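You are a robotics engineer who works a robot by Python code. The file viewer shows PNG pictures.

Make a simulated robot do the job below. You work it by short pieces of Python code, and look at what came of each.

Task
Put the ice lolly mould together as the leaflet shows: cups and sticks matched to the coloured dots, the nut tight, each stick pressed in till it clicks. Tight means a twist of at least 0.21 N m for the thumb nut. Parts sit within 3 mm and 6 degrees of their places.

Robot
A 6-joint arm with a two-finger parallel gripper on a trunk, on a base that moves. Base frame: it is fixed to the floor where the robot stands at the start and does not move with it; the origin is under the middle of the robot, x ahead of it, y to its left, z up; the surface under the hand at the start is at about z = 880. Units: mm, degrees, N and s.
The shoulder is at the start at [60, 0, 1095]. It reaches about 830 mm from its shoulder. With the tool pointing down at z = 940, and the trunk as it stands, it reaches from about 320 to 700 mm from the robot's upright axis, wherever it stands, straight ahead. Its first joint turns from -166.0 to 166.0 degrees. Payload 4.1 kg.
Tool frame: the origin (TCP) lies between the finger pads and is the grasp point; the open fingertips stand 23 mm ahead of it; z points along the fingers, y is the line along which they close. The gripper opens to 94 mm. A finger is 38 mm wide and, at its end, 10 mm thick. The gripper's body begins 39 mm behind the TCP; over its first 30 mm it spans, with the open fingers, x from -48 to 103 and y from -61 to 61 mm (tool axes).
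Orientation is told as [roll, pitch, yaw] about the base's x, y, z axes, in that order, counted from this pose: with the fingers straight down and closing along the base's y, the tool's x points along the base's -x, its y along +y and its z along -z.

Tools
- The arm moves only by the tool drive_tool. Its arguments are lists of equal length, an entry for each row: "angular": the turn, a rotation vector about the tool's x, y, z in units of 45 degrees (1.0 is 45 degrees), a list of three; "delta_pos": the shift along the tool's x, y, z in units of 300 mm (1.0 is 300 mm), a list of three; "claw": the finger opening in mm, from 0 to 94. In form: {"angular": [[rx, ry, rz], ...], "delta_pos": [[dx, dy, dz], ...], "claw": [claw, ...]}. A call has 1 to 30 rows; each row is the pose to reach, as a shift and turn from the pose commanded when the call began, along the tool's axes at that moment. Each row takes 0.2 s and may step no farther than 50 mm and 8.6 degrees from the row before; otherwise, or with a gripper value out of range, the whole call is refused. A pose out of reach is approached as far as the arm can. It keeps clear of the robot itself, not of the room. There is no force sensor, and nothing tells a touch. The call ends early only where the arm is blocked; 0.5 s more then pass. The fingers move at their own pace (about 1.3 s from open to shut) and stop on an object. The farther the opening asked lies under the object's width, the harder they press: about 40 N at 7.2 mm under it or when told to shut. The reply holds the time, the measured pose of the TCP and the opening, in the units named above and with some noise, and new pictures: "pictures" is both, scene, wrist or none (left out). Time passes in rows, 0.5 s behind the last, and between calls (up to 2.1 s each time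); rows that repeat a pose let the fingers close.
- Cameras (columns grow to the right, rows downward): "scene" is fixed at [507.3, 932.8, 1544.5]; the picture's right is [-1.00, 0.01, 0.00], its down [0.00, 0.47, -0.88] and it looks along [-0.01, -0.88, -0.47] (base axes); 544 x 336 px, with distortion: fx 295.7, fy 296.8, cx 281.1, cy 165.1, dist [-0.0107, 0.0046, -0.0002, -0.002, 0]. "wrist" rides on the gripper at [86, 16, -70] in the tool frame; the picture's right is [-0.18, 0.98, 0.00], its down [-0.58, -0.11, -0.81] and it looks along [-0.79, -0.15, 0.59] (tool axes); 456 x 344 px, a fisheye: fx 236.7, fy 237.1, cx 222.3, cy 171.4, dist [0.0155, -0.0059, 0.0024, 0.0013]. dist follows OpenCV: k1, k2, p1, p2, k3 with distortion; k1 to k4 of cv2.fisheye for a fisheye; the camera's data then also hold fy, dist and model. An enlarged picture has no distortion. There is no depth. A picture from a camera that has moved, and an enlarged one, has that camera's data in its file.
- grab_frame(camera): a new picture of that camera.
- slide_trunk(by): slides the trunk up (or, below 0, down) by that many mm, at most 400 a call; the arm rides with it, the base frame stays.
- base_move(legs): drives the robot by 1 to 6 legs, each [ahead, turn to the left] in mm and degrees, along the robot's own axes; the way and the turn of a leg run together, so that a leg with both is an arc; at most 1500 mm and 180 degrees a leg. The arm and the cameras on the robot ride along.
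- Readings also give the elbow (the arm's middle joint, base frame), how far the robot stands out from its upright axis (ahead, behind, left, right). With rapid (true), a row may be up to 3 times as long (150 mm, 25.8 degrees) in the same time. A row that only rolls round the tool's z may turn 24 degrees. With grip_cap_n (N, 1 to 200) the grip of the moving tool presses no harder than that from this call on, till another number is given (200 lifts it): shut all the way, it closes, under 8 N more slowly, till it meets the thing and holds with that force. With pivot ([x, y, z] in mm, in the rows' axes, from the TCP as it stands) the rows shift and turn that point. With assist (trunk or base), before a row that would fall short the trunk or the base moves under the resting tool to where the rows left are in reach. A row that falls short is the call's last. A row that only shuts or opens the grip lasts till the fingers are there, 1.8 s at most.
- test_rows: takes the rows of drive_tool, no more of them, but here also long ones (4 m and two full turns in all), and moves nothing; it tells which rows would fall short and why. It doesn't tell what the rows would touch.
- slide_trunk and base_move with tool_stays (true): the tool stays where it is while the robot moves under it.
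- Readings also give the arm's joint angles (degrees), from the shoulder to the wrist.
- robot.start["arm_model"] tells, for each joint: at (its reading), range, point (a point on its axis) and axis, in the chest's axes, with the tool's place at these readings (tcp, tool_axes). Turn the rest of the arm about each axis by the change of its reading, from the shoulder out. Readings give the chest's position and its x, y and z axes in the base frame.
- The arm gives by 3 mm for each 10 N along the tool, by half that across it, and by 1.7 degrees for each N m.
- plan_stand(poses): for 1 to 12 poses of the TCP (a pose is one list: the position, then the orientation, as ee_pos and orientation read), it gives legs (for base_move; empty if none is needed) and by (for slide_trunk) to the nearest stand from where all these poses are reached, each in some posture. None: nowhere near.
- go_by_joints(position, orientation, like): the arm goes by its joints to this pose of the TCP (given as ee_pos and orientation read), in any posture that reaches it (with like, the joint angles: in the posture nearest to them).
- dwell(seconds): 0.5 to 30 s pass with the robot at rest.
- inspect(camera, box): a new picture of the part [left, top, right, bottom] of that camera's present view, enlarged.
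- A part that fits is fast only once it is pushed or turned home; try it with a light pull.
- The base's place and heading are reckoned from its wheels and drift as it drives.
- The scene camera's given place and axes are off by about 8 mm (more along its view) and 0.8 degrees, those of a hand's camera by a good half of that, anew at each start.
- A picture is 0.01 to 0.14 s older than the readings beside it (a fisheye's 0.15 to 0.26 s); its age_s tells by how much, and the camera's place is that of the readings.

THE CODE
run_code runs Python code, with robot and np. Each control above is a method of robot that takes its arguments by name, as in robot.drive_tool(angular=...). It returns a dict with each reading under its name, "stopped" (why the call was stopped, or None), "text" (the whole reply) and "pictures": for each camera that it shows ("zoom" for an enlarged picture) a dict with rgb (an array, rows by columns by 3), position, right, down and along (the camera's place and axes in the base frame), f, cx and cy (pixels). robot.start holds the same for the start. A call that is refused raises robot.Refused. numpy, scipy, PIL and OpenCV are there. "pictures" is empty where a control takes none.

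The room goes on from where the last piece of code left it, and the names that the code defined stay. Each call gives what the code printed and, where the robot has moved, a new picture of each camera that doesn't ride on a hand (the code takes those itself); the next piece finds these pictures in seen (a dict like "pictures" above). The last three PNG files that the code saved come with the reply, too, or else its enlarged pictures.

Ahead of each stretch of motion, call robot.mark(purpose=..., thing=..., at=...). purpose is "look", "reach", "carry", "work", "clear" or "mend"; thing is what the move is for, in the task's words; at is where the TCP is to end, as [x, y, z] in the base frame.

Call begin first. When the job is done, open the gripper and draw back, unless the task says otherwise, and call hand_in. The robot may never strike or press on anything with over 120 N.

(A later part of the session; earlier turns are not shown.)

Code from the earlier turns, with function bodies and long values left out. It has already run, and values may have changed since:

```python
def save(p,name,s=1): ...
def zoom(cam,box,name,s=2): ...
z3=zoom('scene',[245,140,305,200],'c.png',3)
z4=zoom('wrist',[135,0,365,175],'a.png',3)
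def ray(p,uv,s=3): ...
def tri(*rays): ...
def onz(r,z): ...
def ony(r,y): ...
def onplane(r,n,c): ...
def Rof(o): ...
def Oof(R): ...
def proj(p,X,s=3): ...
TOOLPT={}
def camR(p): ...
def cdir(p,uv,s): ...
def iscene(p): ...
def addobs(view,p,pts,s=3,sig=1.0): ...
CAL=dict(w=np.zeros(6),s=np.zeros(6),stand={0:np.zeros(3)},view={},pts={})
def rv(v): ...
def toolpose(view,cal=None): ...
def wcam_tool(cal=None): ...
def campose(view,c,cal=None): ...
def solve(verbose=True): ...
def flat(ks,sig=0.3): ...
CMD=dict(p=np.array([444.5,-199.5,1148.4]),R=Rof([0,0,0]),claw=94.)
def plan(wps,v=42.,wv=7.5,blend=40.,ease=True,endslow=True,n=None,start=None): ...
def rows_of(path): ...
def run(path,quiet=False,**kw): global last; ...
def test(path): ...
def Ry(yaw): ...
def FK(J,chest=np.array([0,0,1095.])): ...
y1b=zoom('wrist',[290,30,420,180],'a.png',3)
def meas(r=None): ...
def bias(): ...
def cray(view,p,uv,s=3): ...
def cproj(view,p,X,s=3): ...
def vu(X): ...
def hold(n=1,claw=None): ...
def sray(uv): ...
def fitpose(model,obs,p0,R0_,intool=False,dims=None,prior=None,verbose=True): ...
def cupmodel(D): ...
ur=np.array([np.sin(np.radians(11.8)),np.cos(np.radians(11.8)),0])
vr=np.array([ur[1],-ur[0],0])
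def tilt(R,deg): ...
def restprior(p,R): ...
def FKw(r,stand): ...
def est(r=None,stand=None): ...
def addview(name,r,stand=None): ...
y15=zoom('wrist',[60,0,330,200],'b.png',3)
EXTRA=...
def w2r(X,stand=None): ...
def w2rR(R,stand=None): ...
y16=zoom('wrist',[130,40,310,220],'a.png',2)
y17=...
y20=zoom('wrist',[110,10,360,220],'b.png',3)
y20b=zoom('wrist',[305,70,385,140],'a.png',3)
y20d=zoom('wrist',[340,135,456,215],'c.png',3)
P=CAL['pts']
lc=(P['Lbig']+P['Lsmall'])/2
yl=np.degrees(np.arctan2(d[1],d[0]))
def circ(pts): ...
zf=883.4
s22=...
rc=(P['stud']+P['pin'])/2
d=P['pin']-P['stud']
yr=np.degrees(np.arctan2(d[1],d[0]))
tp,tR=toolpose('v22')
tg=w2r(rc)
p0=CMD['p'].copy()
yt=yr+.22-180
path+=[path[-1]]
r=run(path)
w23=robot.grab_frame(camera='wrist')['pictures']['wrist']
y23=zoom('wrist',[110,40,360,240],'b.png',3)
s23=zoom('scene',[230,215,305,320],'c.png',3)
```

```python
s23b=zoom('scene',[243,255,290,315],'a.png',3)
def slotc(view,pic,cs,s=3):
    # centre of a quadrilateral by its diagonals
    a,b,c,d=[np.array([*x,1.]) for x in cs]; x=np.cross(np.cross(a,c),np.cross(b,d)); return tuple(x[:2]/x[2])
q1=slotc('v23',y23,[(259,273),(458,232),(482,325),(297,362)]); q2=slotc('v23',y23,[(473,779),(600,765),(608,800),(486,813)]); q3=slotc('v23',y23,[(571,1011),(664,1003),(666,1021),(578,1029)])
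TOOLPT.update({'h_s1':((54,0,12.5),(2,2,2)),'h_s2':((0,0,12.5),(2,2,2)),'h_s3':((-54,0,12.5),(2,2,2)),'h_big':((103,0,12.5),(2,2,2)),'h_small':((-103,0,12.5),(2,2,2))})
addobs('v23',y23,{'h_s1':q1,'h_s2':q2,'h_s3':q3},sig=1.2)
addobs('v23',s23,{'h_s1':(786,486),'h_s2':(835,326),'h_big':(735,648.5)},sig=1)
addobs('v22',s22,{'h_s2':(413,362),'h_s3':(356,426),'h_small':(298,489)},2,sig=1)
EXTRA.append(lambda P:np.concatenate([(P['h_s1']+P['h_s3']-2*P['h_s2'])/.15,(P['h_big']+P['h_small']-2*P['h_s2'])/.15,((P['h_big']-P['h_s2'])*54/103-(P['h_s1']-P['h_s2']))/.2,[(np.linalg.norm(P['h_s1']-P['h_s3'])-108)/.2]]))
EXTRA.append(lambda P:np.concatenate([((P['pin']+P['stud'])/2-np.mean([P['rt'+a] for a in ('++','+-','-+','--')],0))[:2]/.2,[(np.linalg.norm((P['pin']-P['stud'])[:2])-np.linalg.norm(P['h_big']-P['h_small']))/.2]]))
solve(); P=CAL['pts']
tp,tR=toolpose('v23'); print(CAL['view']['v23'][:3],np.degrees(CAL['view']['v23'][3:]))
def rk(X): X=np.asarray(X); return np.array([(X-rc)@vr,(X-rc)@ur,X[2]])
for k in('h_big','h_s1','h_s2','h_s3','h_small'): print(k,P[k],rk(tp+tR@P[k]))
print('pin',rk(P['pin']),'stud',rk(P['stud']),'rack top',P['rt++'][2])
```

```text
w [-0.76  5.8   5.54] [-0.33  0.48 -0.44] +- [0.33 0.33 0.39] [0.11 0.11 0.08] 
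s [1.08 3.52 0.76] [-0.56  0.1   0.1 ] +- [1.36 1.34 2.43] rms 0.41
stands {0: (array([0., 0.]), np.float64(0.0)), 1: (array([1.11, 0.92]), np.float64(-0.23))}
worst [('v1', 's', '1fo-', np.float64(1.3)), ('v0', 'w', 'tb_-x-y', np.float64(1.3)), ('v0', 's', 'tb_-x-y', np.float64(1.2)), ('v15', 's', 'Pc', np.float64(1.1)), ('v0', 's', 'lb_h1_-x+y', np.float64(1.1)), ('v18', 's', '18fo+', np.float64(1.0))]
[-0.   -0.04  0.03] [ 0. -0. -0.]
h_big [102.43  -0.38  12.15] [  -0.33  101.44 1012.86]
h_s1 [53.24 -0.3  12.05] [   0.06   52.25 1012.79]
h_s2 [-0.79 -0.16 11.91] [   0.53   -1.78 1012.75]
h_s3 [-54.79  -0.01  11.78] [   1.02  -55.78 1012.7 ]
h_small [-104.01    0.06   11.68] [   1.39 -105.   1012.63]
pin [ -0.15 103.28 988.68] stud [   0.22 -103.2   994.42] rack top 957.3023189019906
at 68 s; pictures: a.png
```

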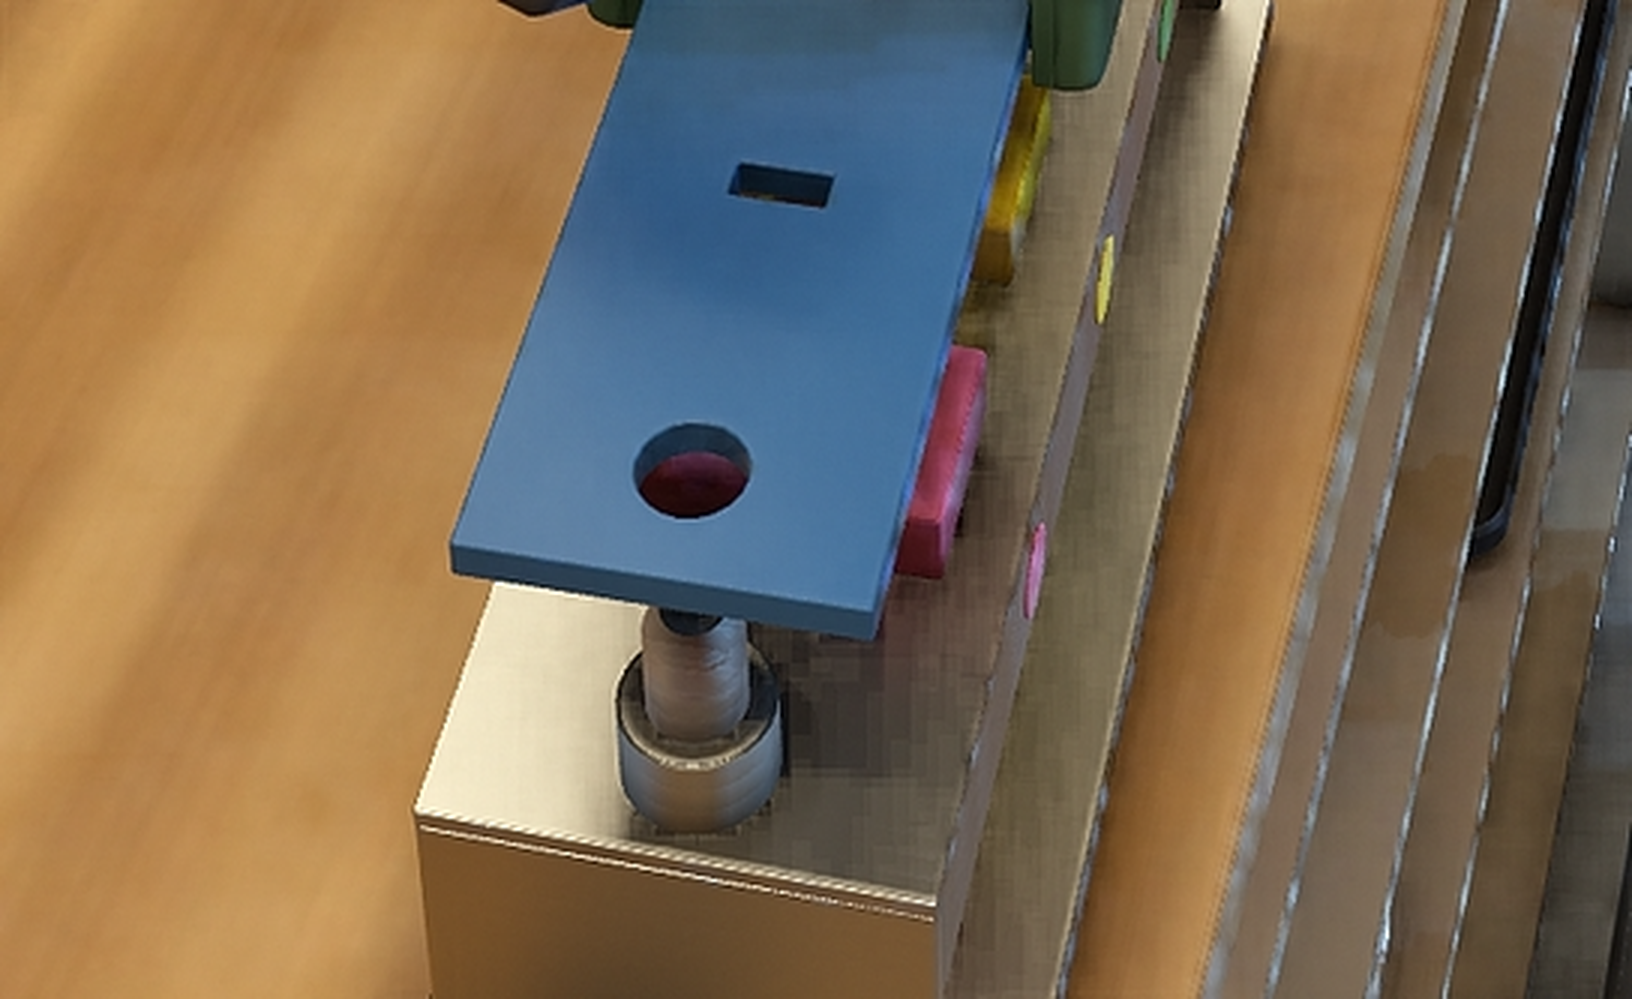

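```python
tg=CMD['p']+1.8*ur-0.5*vr; tg[2]=1012.5; yt2=yt-0.38
path=plan([(tg,Ry(yt2),52)],v=6); path+=[path[-1]]*2
r=run(path); addview('v24',r); print(est()[0])
s24=zoom('scene',[243,245,290,315],'a.png',3)
y24=zoom('wrist',[110,10,360,210],'b.png',2)
def lidnow(v):
    tp,tR=toolpose(v)
    for k in('h_big','h_s1','h_s2','h_small'): print(k,rk(tp+tR@P[k]),cproj(v,globals()['s'+v[1:]],tp+tR@P[k]).round())
lidnow('v24')
```

```text
t 69.4 pos [530.0, 396.6, 1014.7] ori [-0.4, 0.2, -101.8] gap 55.5 err [ 0.78 -1.24  2.2 ] [0.28 0.35 0.03] J [-60.8, 51.0, 0.0, 66.1, 0.4, 62.9, 147.8] stopped None
[ 529.53  396.71 1015.03]
h_big [  -0.13  103.07 1003.22] [708. 598.]
h_s1 [  -0.2    53.88 1003.16] [786. 351.]
h_s2 [  -0.24   -0.15 1003.11] [862. 112.]
h_small [  -0.36 -103.38 1003.01] [ 983. -269.]
at 69 s; pictures: scene, a.png, b.png
```

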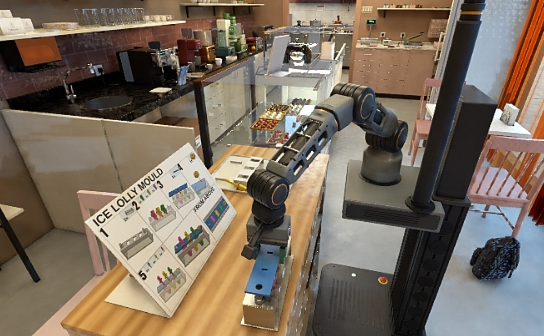

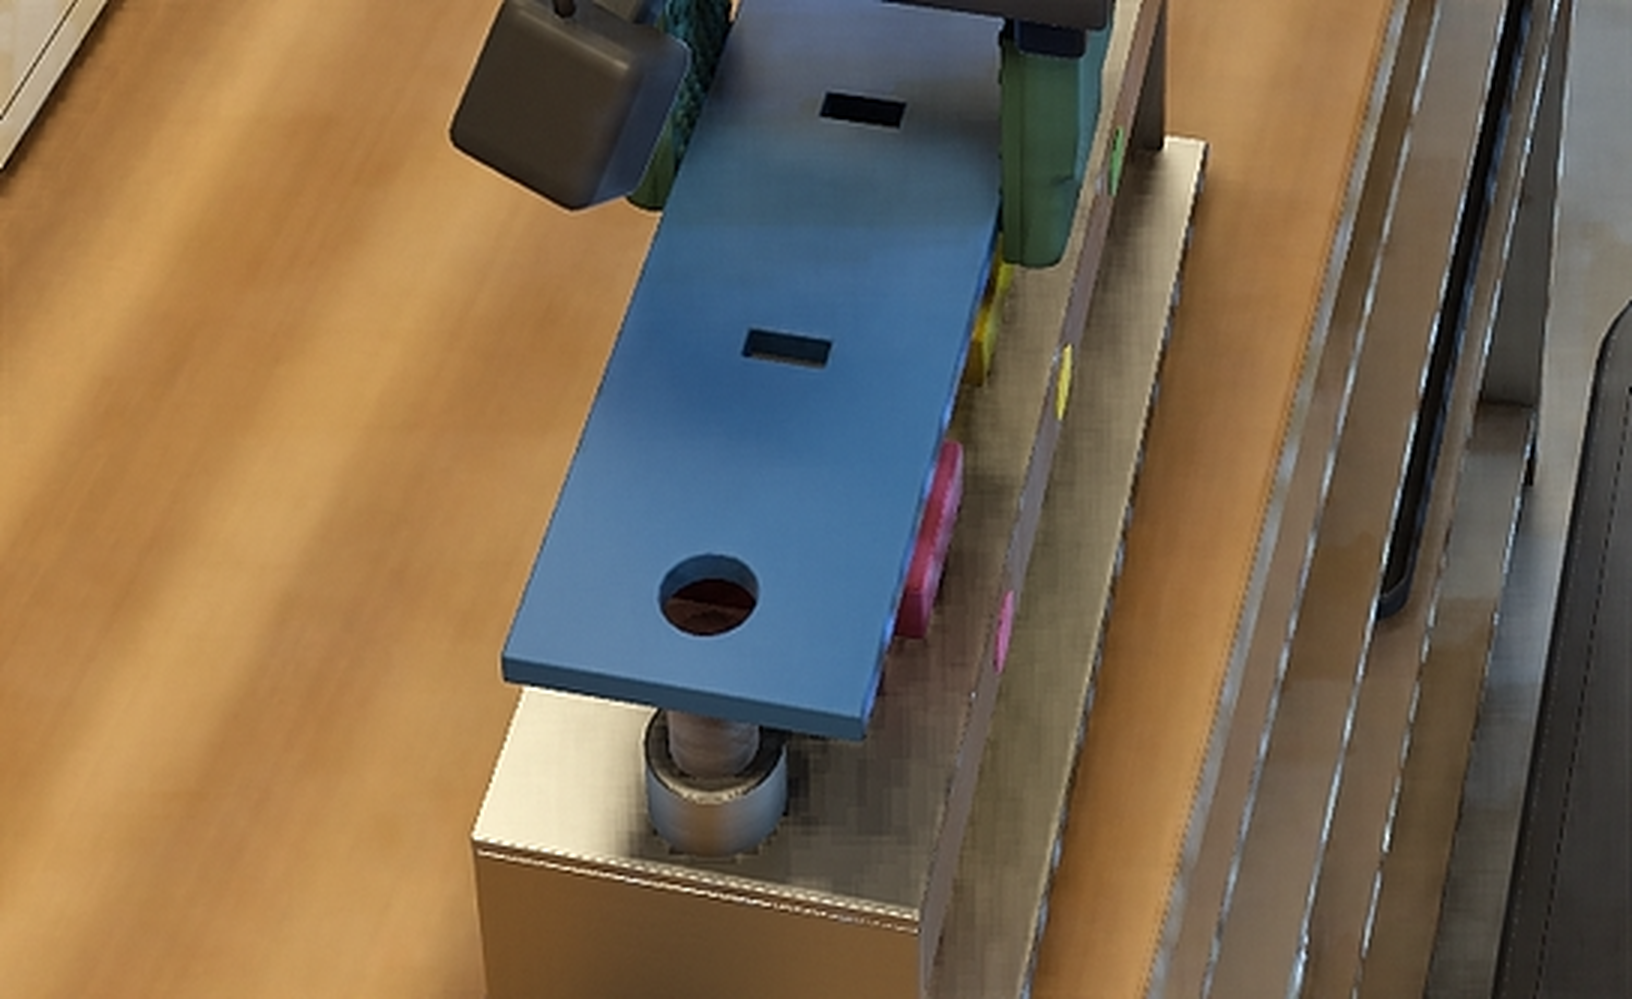

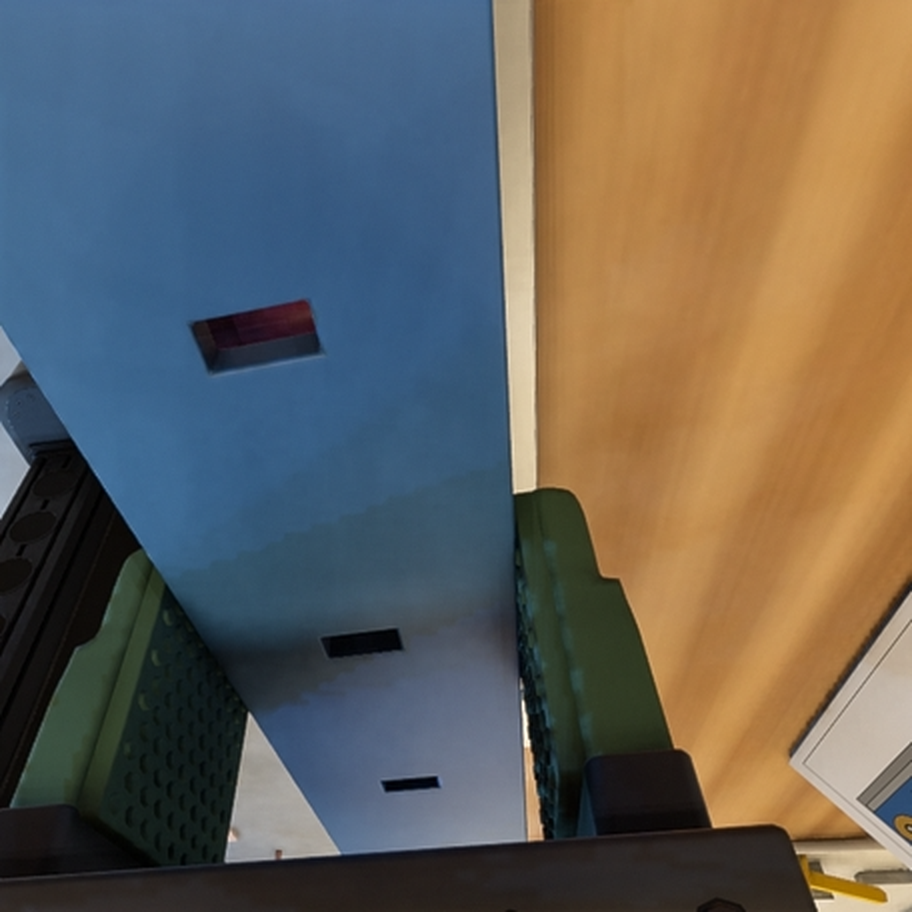

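```python
tg=CMD['p']+0.5*ur; tg[2]=1000
path=plan([(tg,Ry(yt2),52)],v=5)
r=run(path); addview('v25',r); print(est()[0])
s25=zoom('scene',[243,245,290,315],'a.png',2); lidnow('v25')
y25=zoom('wrist',[110,10,360,210],'b.png',2)
```

```text
t 70.7 pos [530.6, 399.2, 1000.5] ori [-0.4, 0.2, -101.8] gap 55.5 err [1.28 0.87 0.5 ] [0.28 0.35 0.03] J [-60.8, 52.2, 0.0, 66.2, 0.4, 61.6, 147.8] stopped None
[ 530.04  398.02 1001.7 ]
h_big [  0.12 104.45 989.89] [707. 664.]
h_s1 [  0.04  55.26 989.83] [785. 414.]
h_s2 [ -0.01   1.23 989.79] [860. 173.]
h_small [  -0.13 -101.99  989.68] [ 981. -212.]
at 71 s; pictures: scene, a.png, b.png
```

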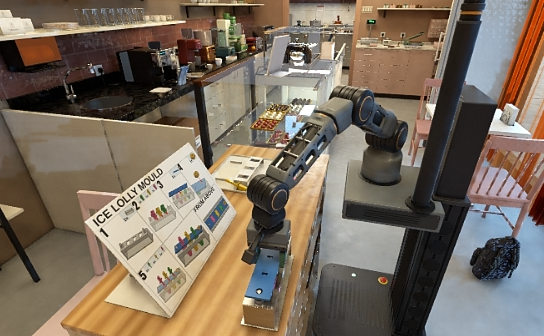

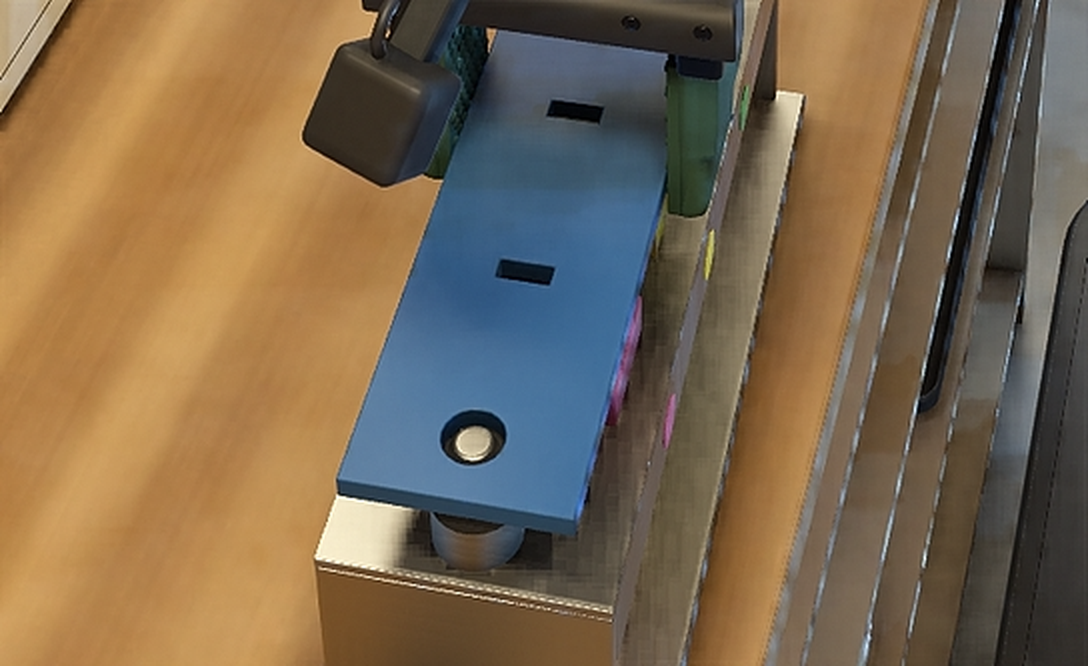

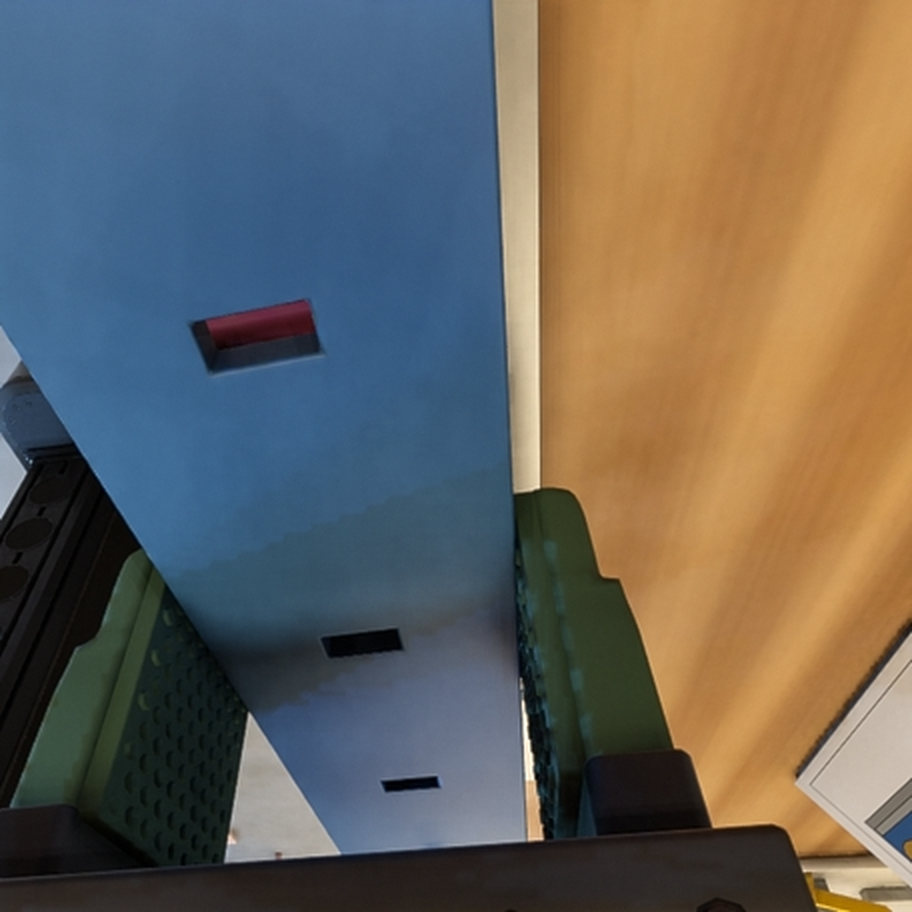

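```python
tg=CMD['p']-0.4*ur; tg[2]=987.3
path=plan([(tg,Ry(yt2),52)],v=6); path+=[path[-1]]
r=run(path); addview('v26',r); print(est()[0])
s26=zoom('scene',[243,245,290,315],'a.png',2); lidnow('v26')
s26b=zoom('scene',[215,165,275,200],'b.png',3)
s26c=zoom('scene',[265,160,305,195],'c.png',3)
```

```text
t 71.8 pos [530.2, 398.8, 989.6] ori [-0.4, 0.2, -101.8] gap 55.5 err [0.96 0.86 2.3 ] [0.28 0.35 0.03] J [-60.9, 53.4, 0.0, 66.3, 0.4, 60.3, 147.8] stopped None
[529.6  398.43 989.7 ]
h_big [ -0.5  104.76 977.88] [713. 718.]
h_s1 [ -0.53  55.58 977.82] [790. 467.]
h_s2 [ -0.53   1.55 977.78] [864. 224.]
h_small [  -0.55 -101.68  977.68] [ 983. -164.]
at 72 s; pictures: scene, a.png, b.png, c.png
```

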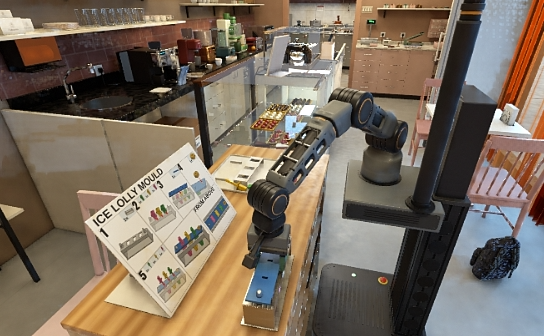

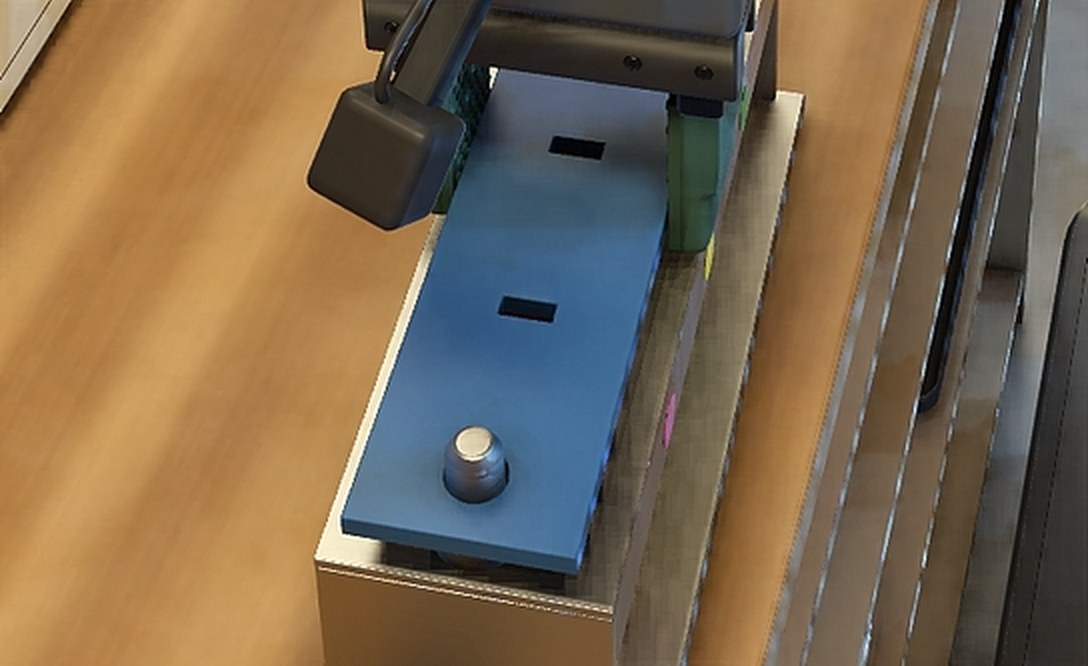

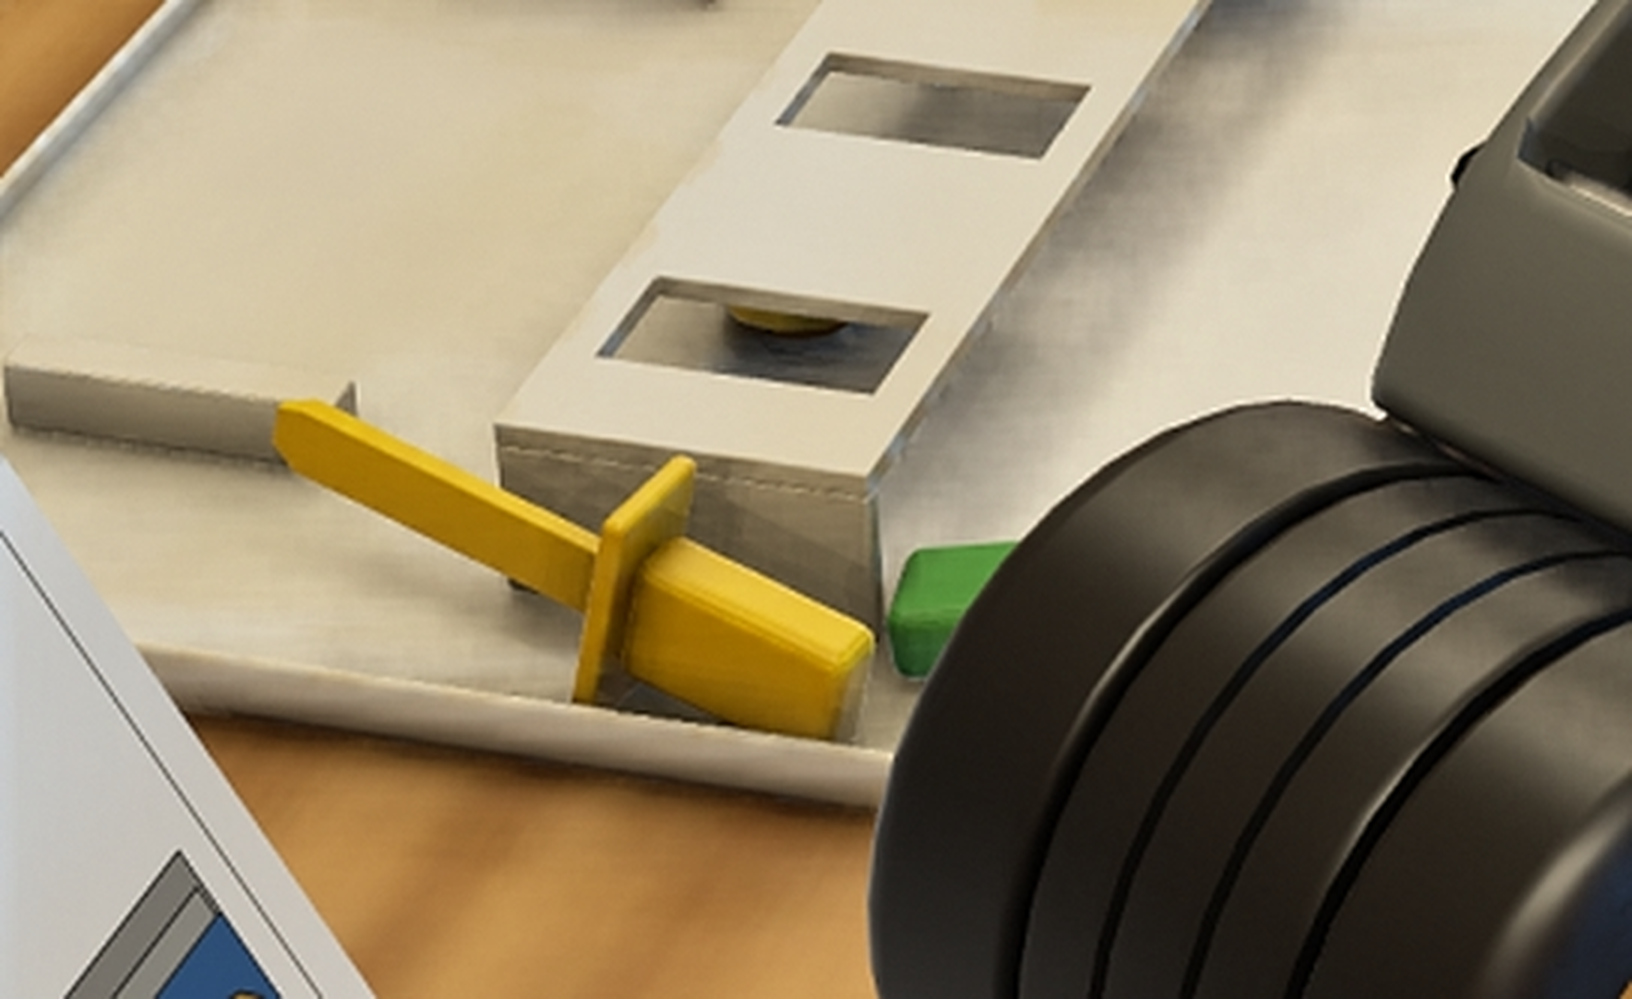

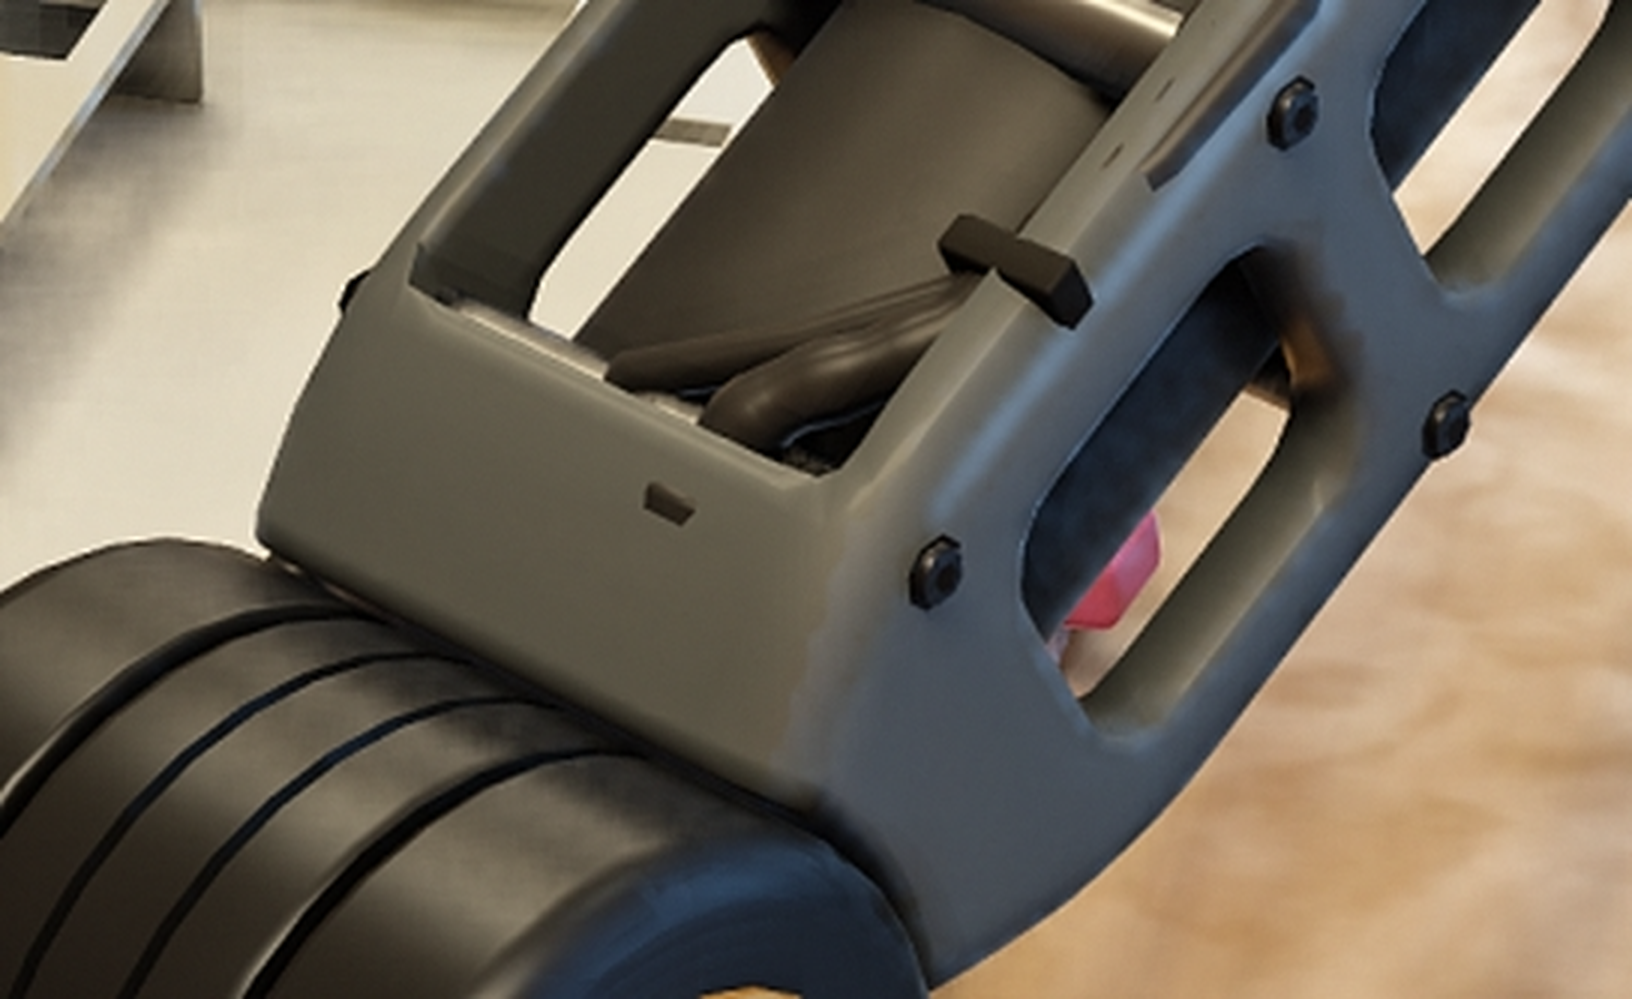

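```python
SD=dict(FW=19.5,FN=10.5,HW=10,HN=5.5,HL=38,L=70,BW=6,BN=2)
def stickmodel(D):
    E=dict(SD); E.update(D); M={'tip':(0,0,-E['L'])}
    for sw,a in((1,'+'),(-1,'-')):
        for sn,b in((1,'+'),(-1,'-')):
            M['f'+a+b]=(sw*E['FW'],sn*E['FN'],1.5); M['h'+a+b]=(sw*E['HW'],sn*E['HN'],E['HL']); M['root'+a+b]=(sw*E['BW'],sn*E['BN'],0); M['sh'+a+b]=(sw*E['BW'],sn*E['BN'],-E['L']+E.get('TL',6))
        M['tip'+a]=(sw*E.get('TW',3),0,-E['L'])
    return M
def frame(a,n):
    a=np.array(a,float); a/=np.linalg.norm(a); n=np.array(n,float); n-=a*(n@a); n/=np.linalg.norm(n); return np.array([np.cross(n,a),n,a]).T
# green: a=+x, n=+z, wide=+y
pg,Rg_,D=fitpose(stickmodel,[('v17',y17,{'f--':(531,169),'f-+':(524,268),'f++':(730,372),'root-+':(617,256),'root++':(669,287)},2),('v16',y16,{'h++':(551,447)},2),
 ('v20',y20d,{'f--':(575,498),'f-+':(643,625),'f++':(535,773),'tip-':(1226,581),'h++':(238,708),'sh-+':(1166,592)},3),
 ('v22',s22,{'f-+':(738,517),'f++':(723,571),'f+-':(730,615),'h++':(634,575),'h-+':(642,549),'h+-':(636,596)},2)],np.array([597,-80,894.]),frame([1,-.1,-.1],[0,0,1]),dims=dict(FW=(19.5,1),FN=(10.5,1),HW=(10,1),HN=(5.5,1),HL=(38,3),L=(68,5),BW=(6,1),TL=(6,3)))
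print(Rg_); SD.update(D); M=stickmodel({})
for k in('tip','f--','f+-','f++','h++','h--','h+-'): print(k,vu(pg+Rg_@np.array(M[k])))
# yellow: a toward -x and down, wide = up, n = +y side
py,Ry_,D=fitpose(stickmodel,[('v26',s26b,{'f++':(612,528),'f+-':(683,462),'h++':(835,673),'h+-':(868,632),'tip+':(279,405),'tip-':(274,440),'root++':(594,551),'root-+':(583,610)},3),
 ('v15',y15,{'f++':(918,906),'f+-':(874,863),'h++':(997,789),'h+-':(978,773),'h--':(963,744),'tip+':(750,986)},3),('v1',y1b,{'h++':(563,850),'h+-':(518,846),'h--':(462,797),'f++':(502,1072)},3)],np.array([670,-60,903.]),frame([-1,.3,-.25],[0.3,1,0]))
print(Ry_)
for k in('tip','f--','f-+','f++','f+-','h++','h--','h+-','h-+'): print(k,vu(py+Ry_@np.array(M[k])))
# pink: a=-x, n=+z, wide=-y
pp,Rp_,D=fitpose(stickmodel,[('v0',z4,{'f++':(660,452),'f-+':(797,490),'f+-':(660,410),'h++':(759,273),'h-+':(835,297)},3),('v0',z3,{'f++':(1056,587),'f-+':(997,655),'f--':(1006,725),'h++':(1176,634),'h-+':(1152,672),'h--':(1156,702)},3)],np.array([472,-132,894.]),frame([-1,.4,.1],[0,0,1]))
print(Rp_); pp=pp+[0,-1.6,0]
for k in('tip','f--','f+-','h++','h--','h+-'): print(k,vu(pp+Rp_@np.array(M[k])))
print('bar',[vu(onz(cray('v26',s26b,u),894.8)) for u in [(5,365),(28,337),(352,380)]],'rim',[vu(onz(cray('v26',s26b,u),890)) for u in [(140,645),(890,755)]])
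```

```text
fit p [595.39 -80.85 895.23] +- [0.16 0.2  0.18] [0.56 0.31 0.38] res [0.7, 1.1, 0.6, 1.0, 0.9, 0.4, 0.8, 0.3, 0.4, 0.0, 2.2, 0.2, 0.4, 0.7, 1.0, 0.6, 0.5, 0.5] {'FW': 18.96, 'FN': 9.96, 'HW': 8.85, 'HN': 4.31, 'HL': 37.32, 'L': 59.89, 'BW': 5.12, 'TL': 6.89}
[[ 0.1   0.14  0.98]
 [ 0.99 -0.02 -0.1 ]
 [ 0.    0.99 -0.14]]
tip [536.61  73.31 903.71]
f-- [598.31  64.61 885.15]
f+- [591.93 101.99 885.17]
f++ [594.72 102.46 904.89]
h++ [630.58  98.32 894.22]
h-- [632.35  80.67 885.68]
h+- [629.38  98.12 885.68]
fit p [673.02 -68.6  904.21] +- [0.17 0.2  0.18] [0.89 0.45 0.31] res [0.5, 0.3, 1.3, 0.7, 0.5, 0.3, 4.7, 4.4, 1.3, 1.2, 1.0, 0.6, 0.6, 0.5, 1.4, 1.6, 2.1, 1.1] {}
[[-0.23  0.41 -0.88]
 [ 0.08  0.91  0.4 ]
 [ 0.97  0.02 -0.24]]
tip [723.91 107.41 918.79]
f-- [668.22 106.13 885.26]
f-+ [671.09 125.84 885.65]
f++ [661.85 126.46 922.43]
f+- [658.97 106.75 922.03]
h++ [629.14 125.89 903.79]
h-- [632.21 117.07 886.45]
h+- [627.9  117.36 903.62]
h-+ [633.46 125.6  886.62]
fit p [ 471.54 -132.63  894.7 ] +- [0.16 0.25 0.27] [0.76 0.58 0.41] res [0.8, 0.6, 0.4, 0.5, 0.9, 0.2, 0.8, 0.4, 0.9, 0.6, 0.7] {}
[[-0.4   0.1  -0.91]
 [-0.92 -0.07  0.39]
 [-0.02  0.99  0.12]]
tip [549.24  -9.32 887.61]
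f-- [490.15  17.71 885.37]
f+- [485.15 -19.87 884.6 ]
h++ [452.85  -5.75 903.21]
h-- [454.2   12.1  895.01]
h+- [451.86  -5.44 894.65]
bar [array([791.46,  66.77, 894.8 ]), array([791.82,  57.98, 894.8 ]), array([737.01,  56.79, 894.8 ])] rim [array([739.59, 128.45, 890.  ]), array([621.05, 126.92, 890.  ])]
at 72 s; pictures: none, as the robot has not moved
```

```python
robot.mark(purpose='clear',thing='lid',at=[529,398,1040])
r=run(hold(2,67))
p0=CMD['p'].copy(); tw=pp+Rp_@np.array([0,17.7,27.4]); tg=w2r(tw); yp=np.degrees(np.arctan2(-Rp_[1,2],-Rp_[0,2]))+.23; print(tw,yp)
path=plan([([p0[0],p0[1],1045],Ry(yt2),67),([tg[0]+8,tg[1]+70,1030],Ry(yp-6),40),([tg[0],tg[1],945],Ry(yp),38)],blend=35,v=46); path+=[path[-1]]
print(len(path),test(path))
robot.mark(purpose='reach',thing='pink stick, to sweep the thumb nut out',at=tg.tolist())
r=run(path); addview('v27',r); print(est()[0])
y27=zoom('wrist',[120,20,340,220],'a.png',3)
s27=zoom('scene',[265,150,315,200],'b.png',3)
s27b=zoom('scene',[235,222,305,320],'c.png',3)
```

```text
t 72.8 pos [530.1, 399.2, 989.2] ori [-0.4, 0.2, -101.8] gap 66.8 err [0.86 1.26 1.9 ] [0.28 0.35 0.03] J [-60.9, 53.5, 0.0, 66.3, 0.4, 60.2, 147.8] stopped None
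[ 448.31 -124.69  915.51] -22.911099404692482
17 every row is in reach
t 77.0 pos [448.8, -122.1, 945.9] ori [0.1, 0.2, -22.8] gap 38.6 err [1.11 1.75 0.9 ] [0.17 0.15 0.11] J [3.0, 24.5, 0.0, 130.8, 0.5, 24.9, 4.8] stopped None
[ 448.15 -123.66  946.13]
at 77 s; pictures: scene, a.png, b.png, c.png
```

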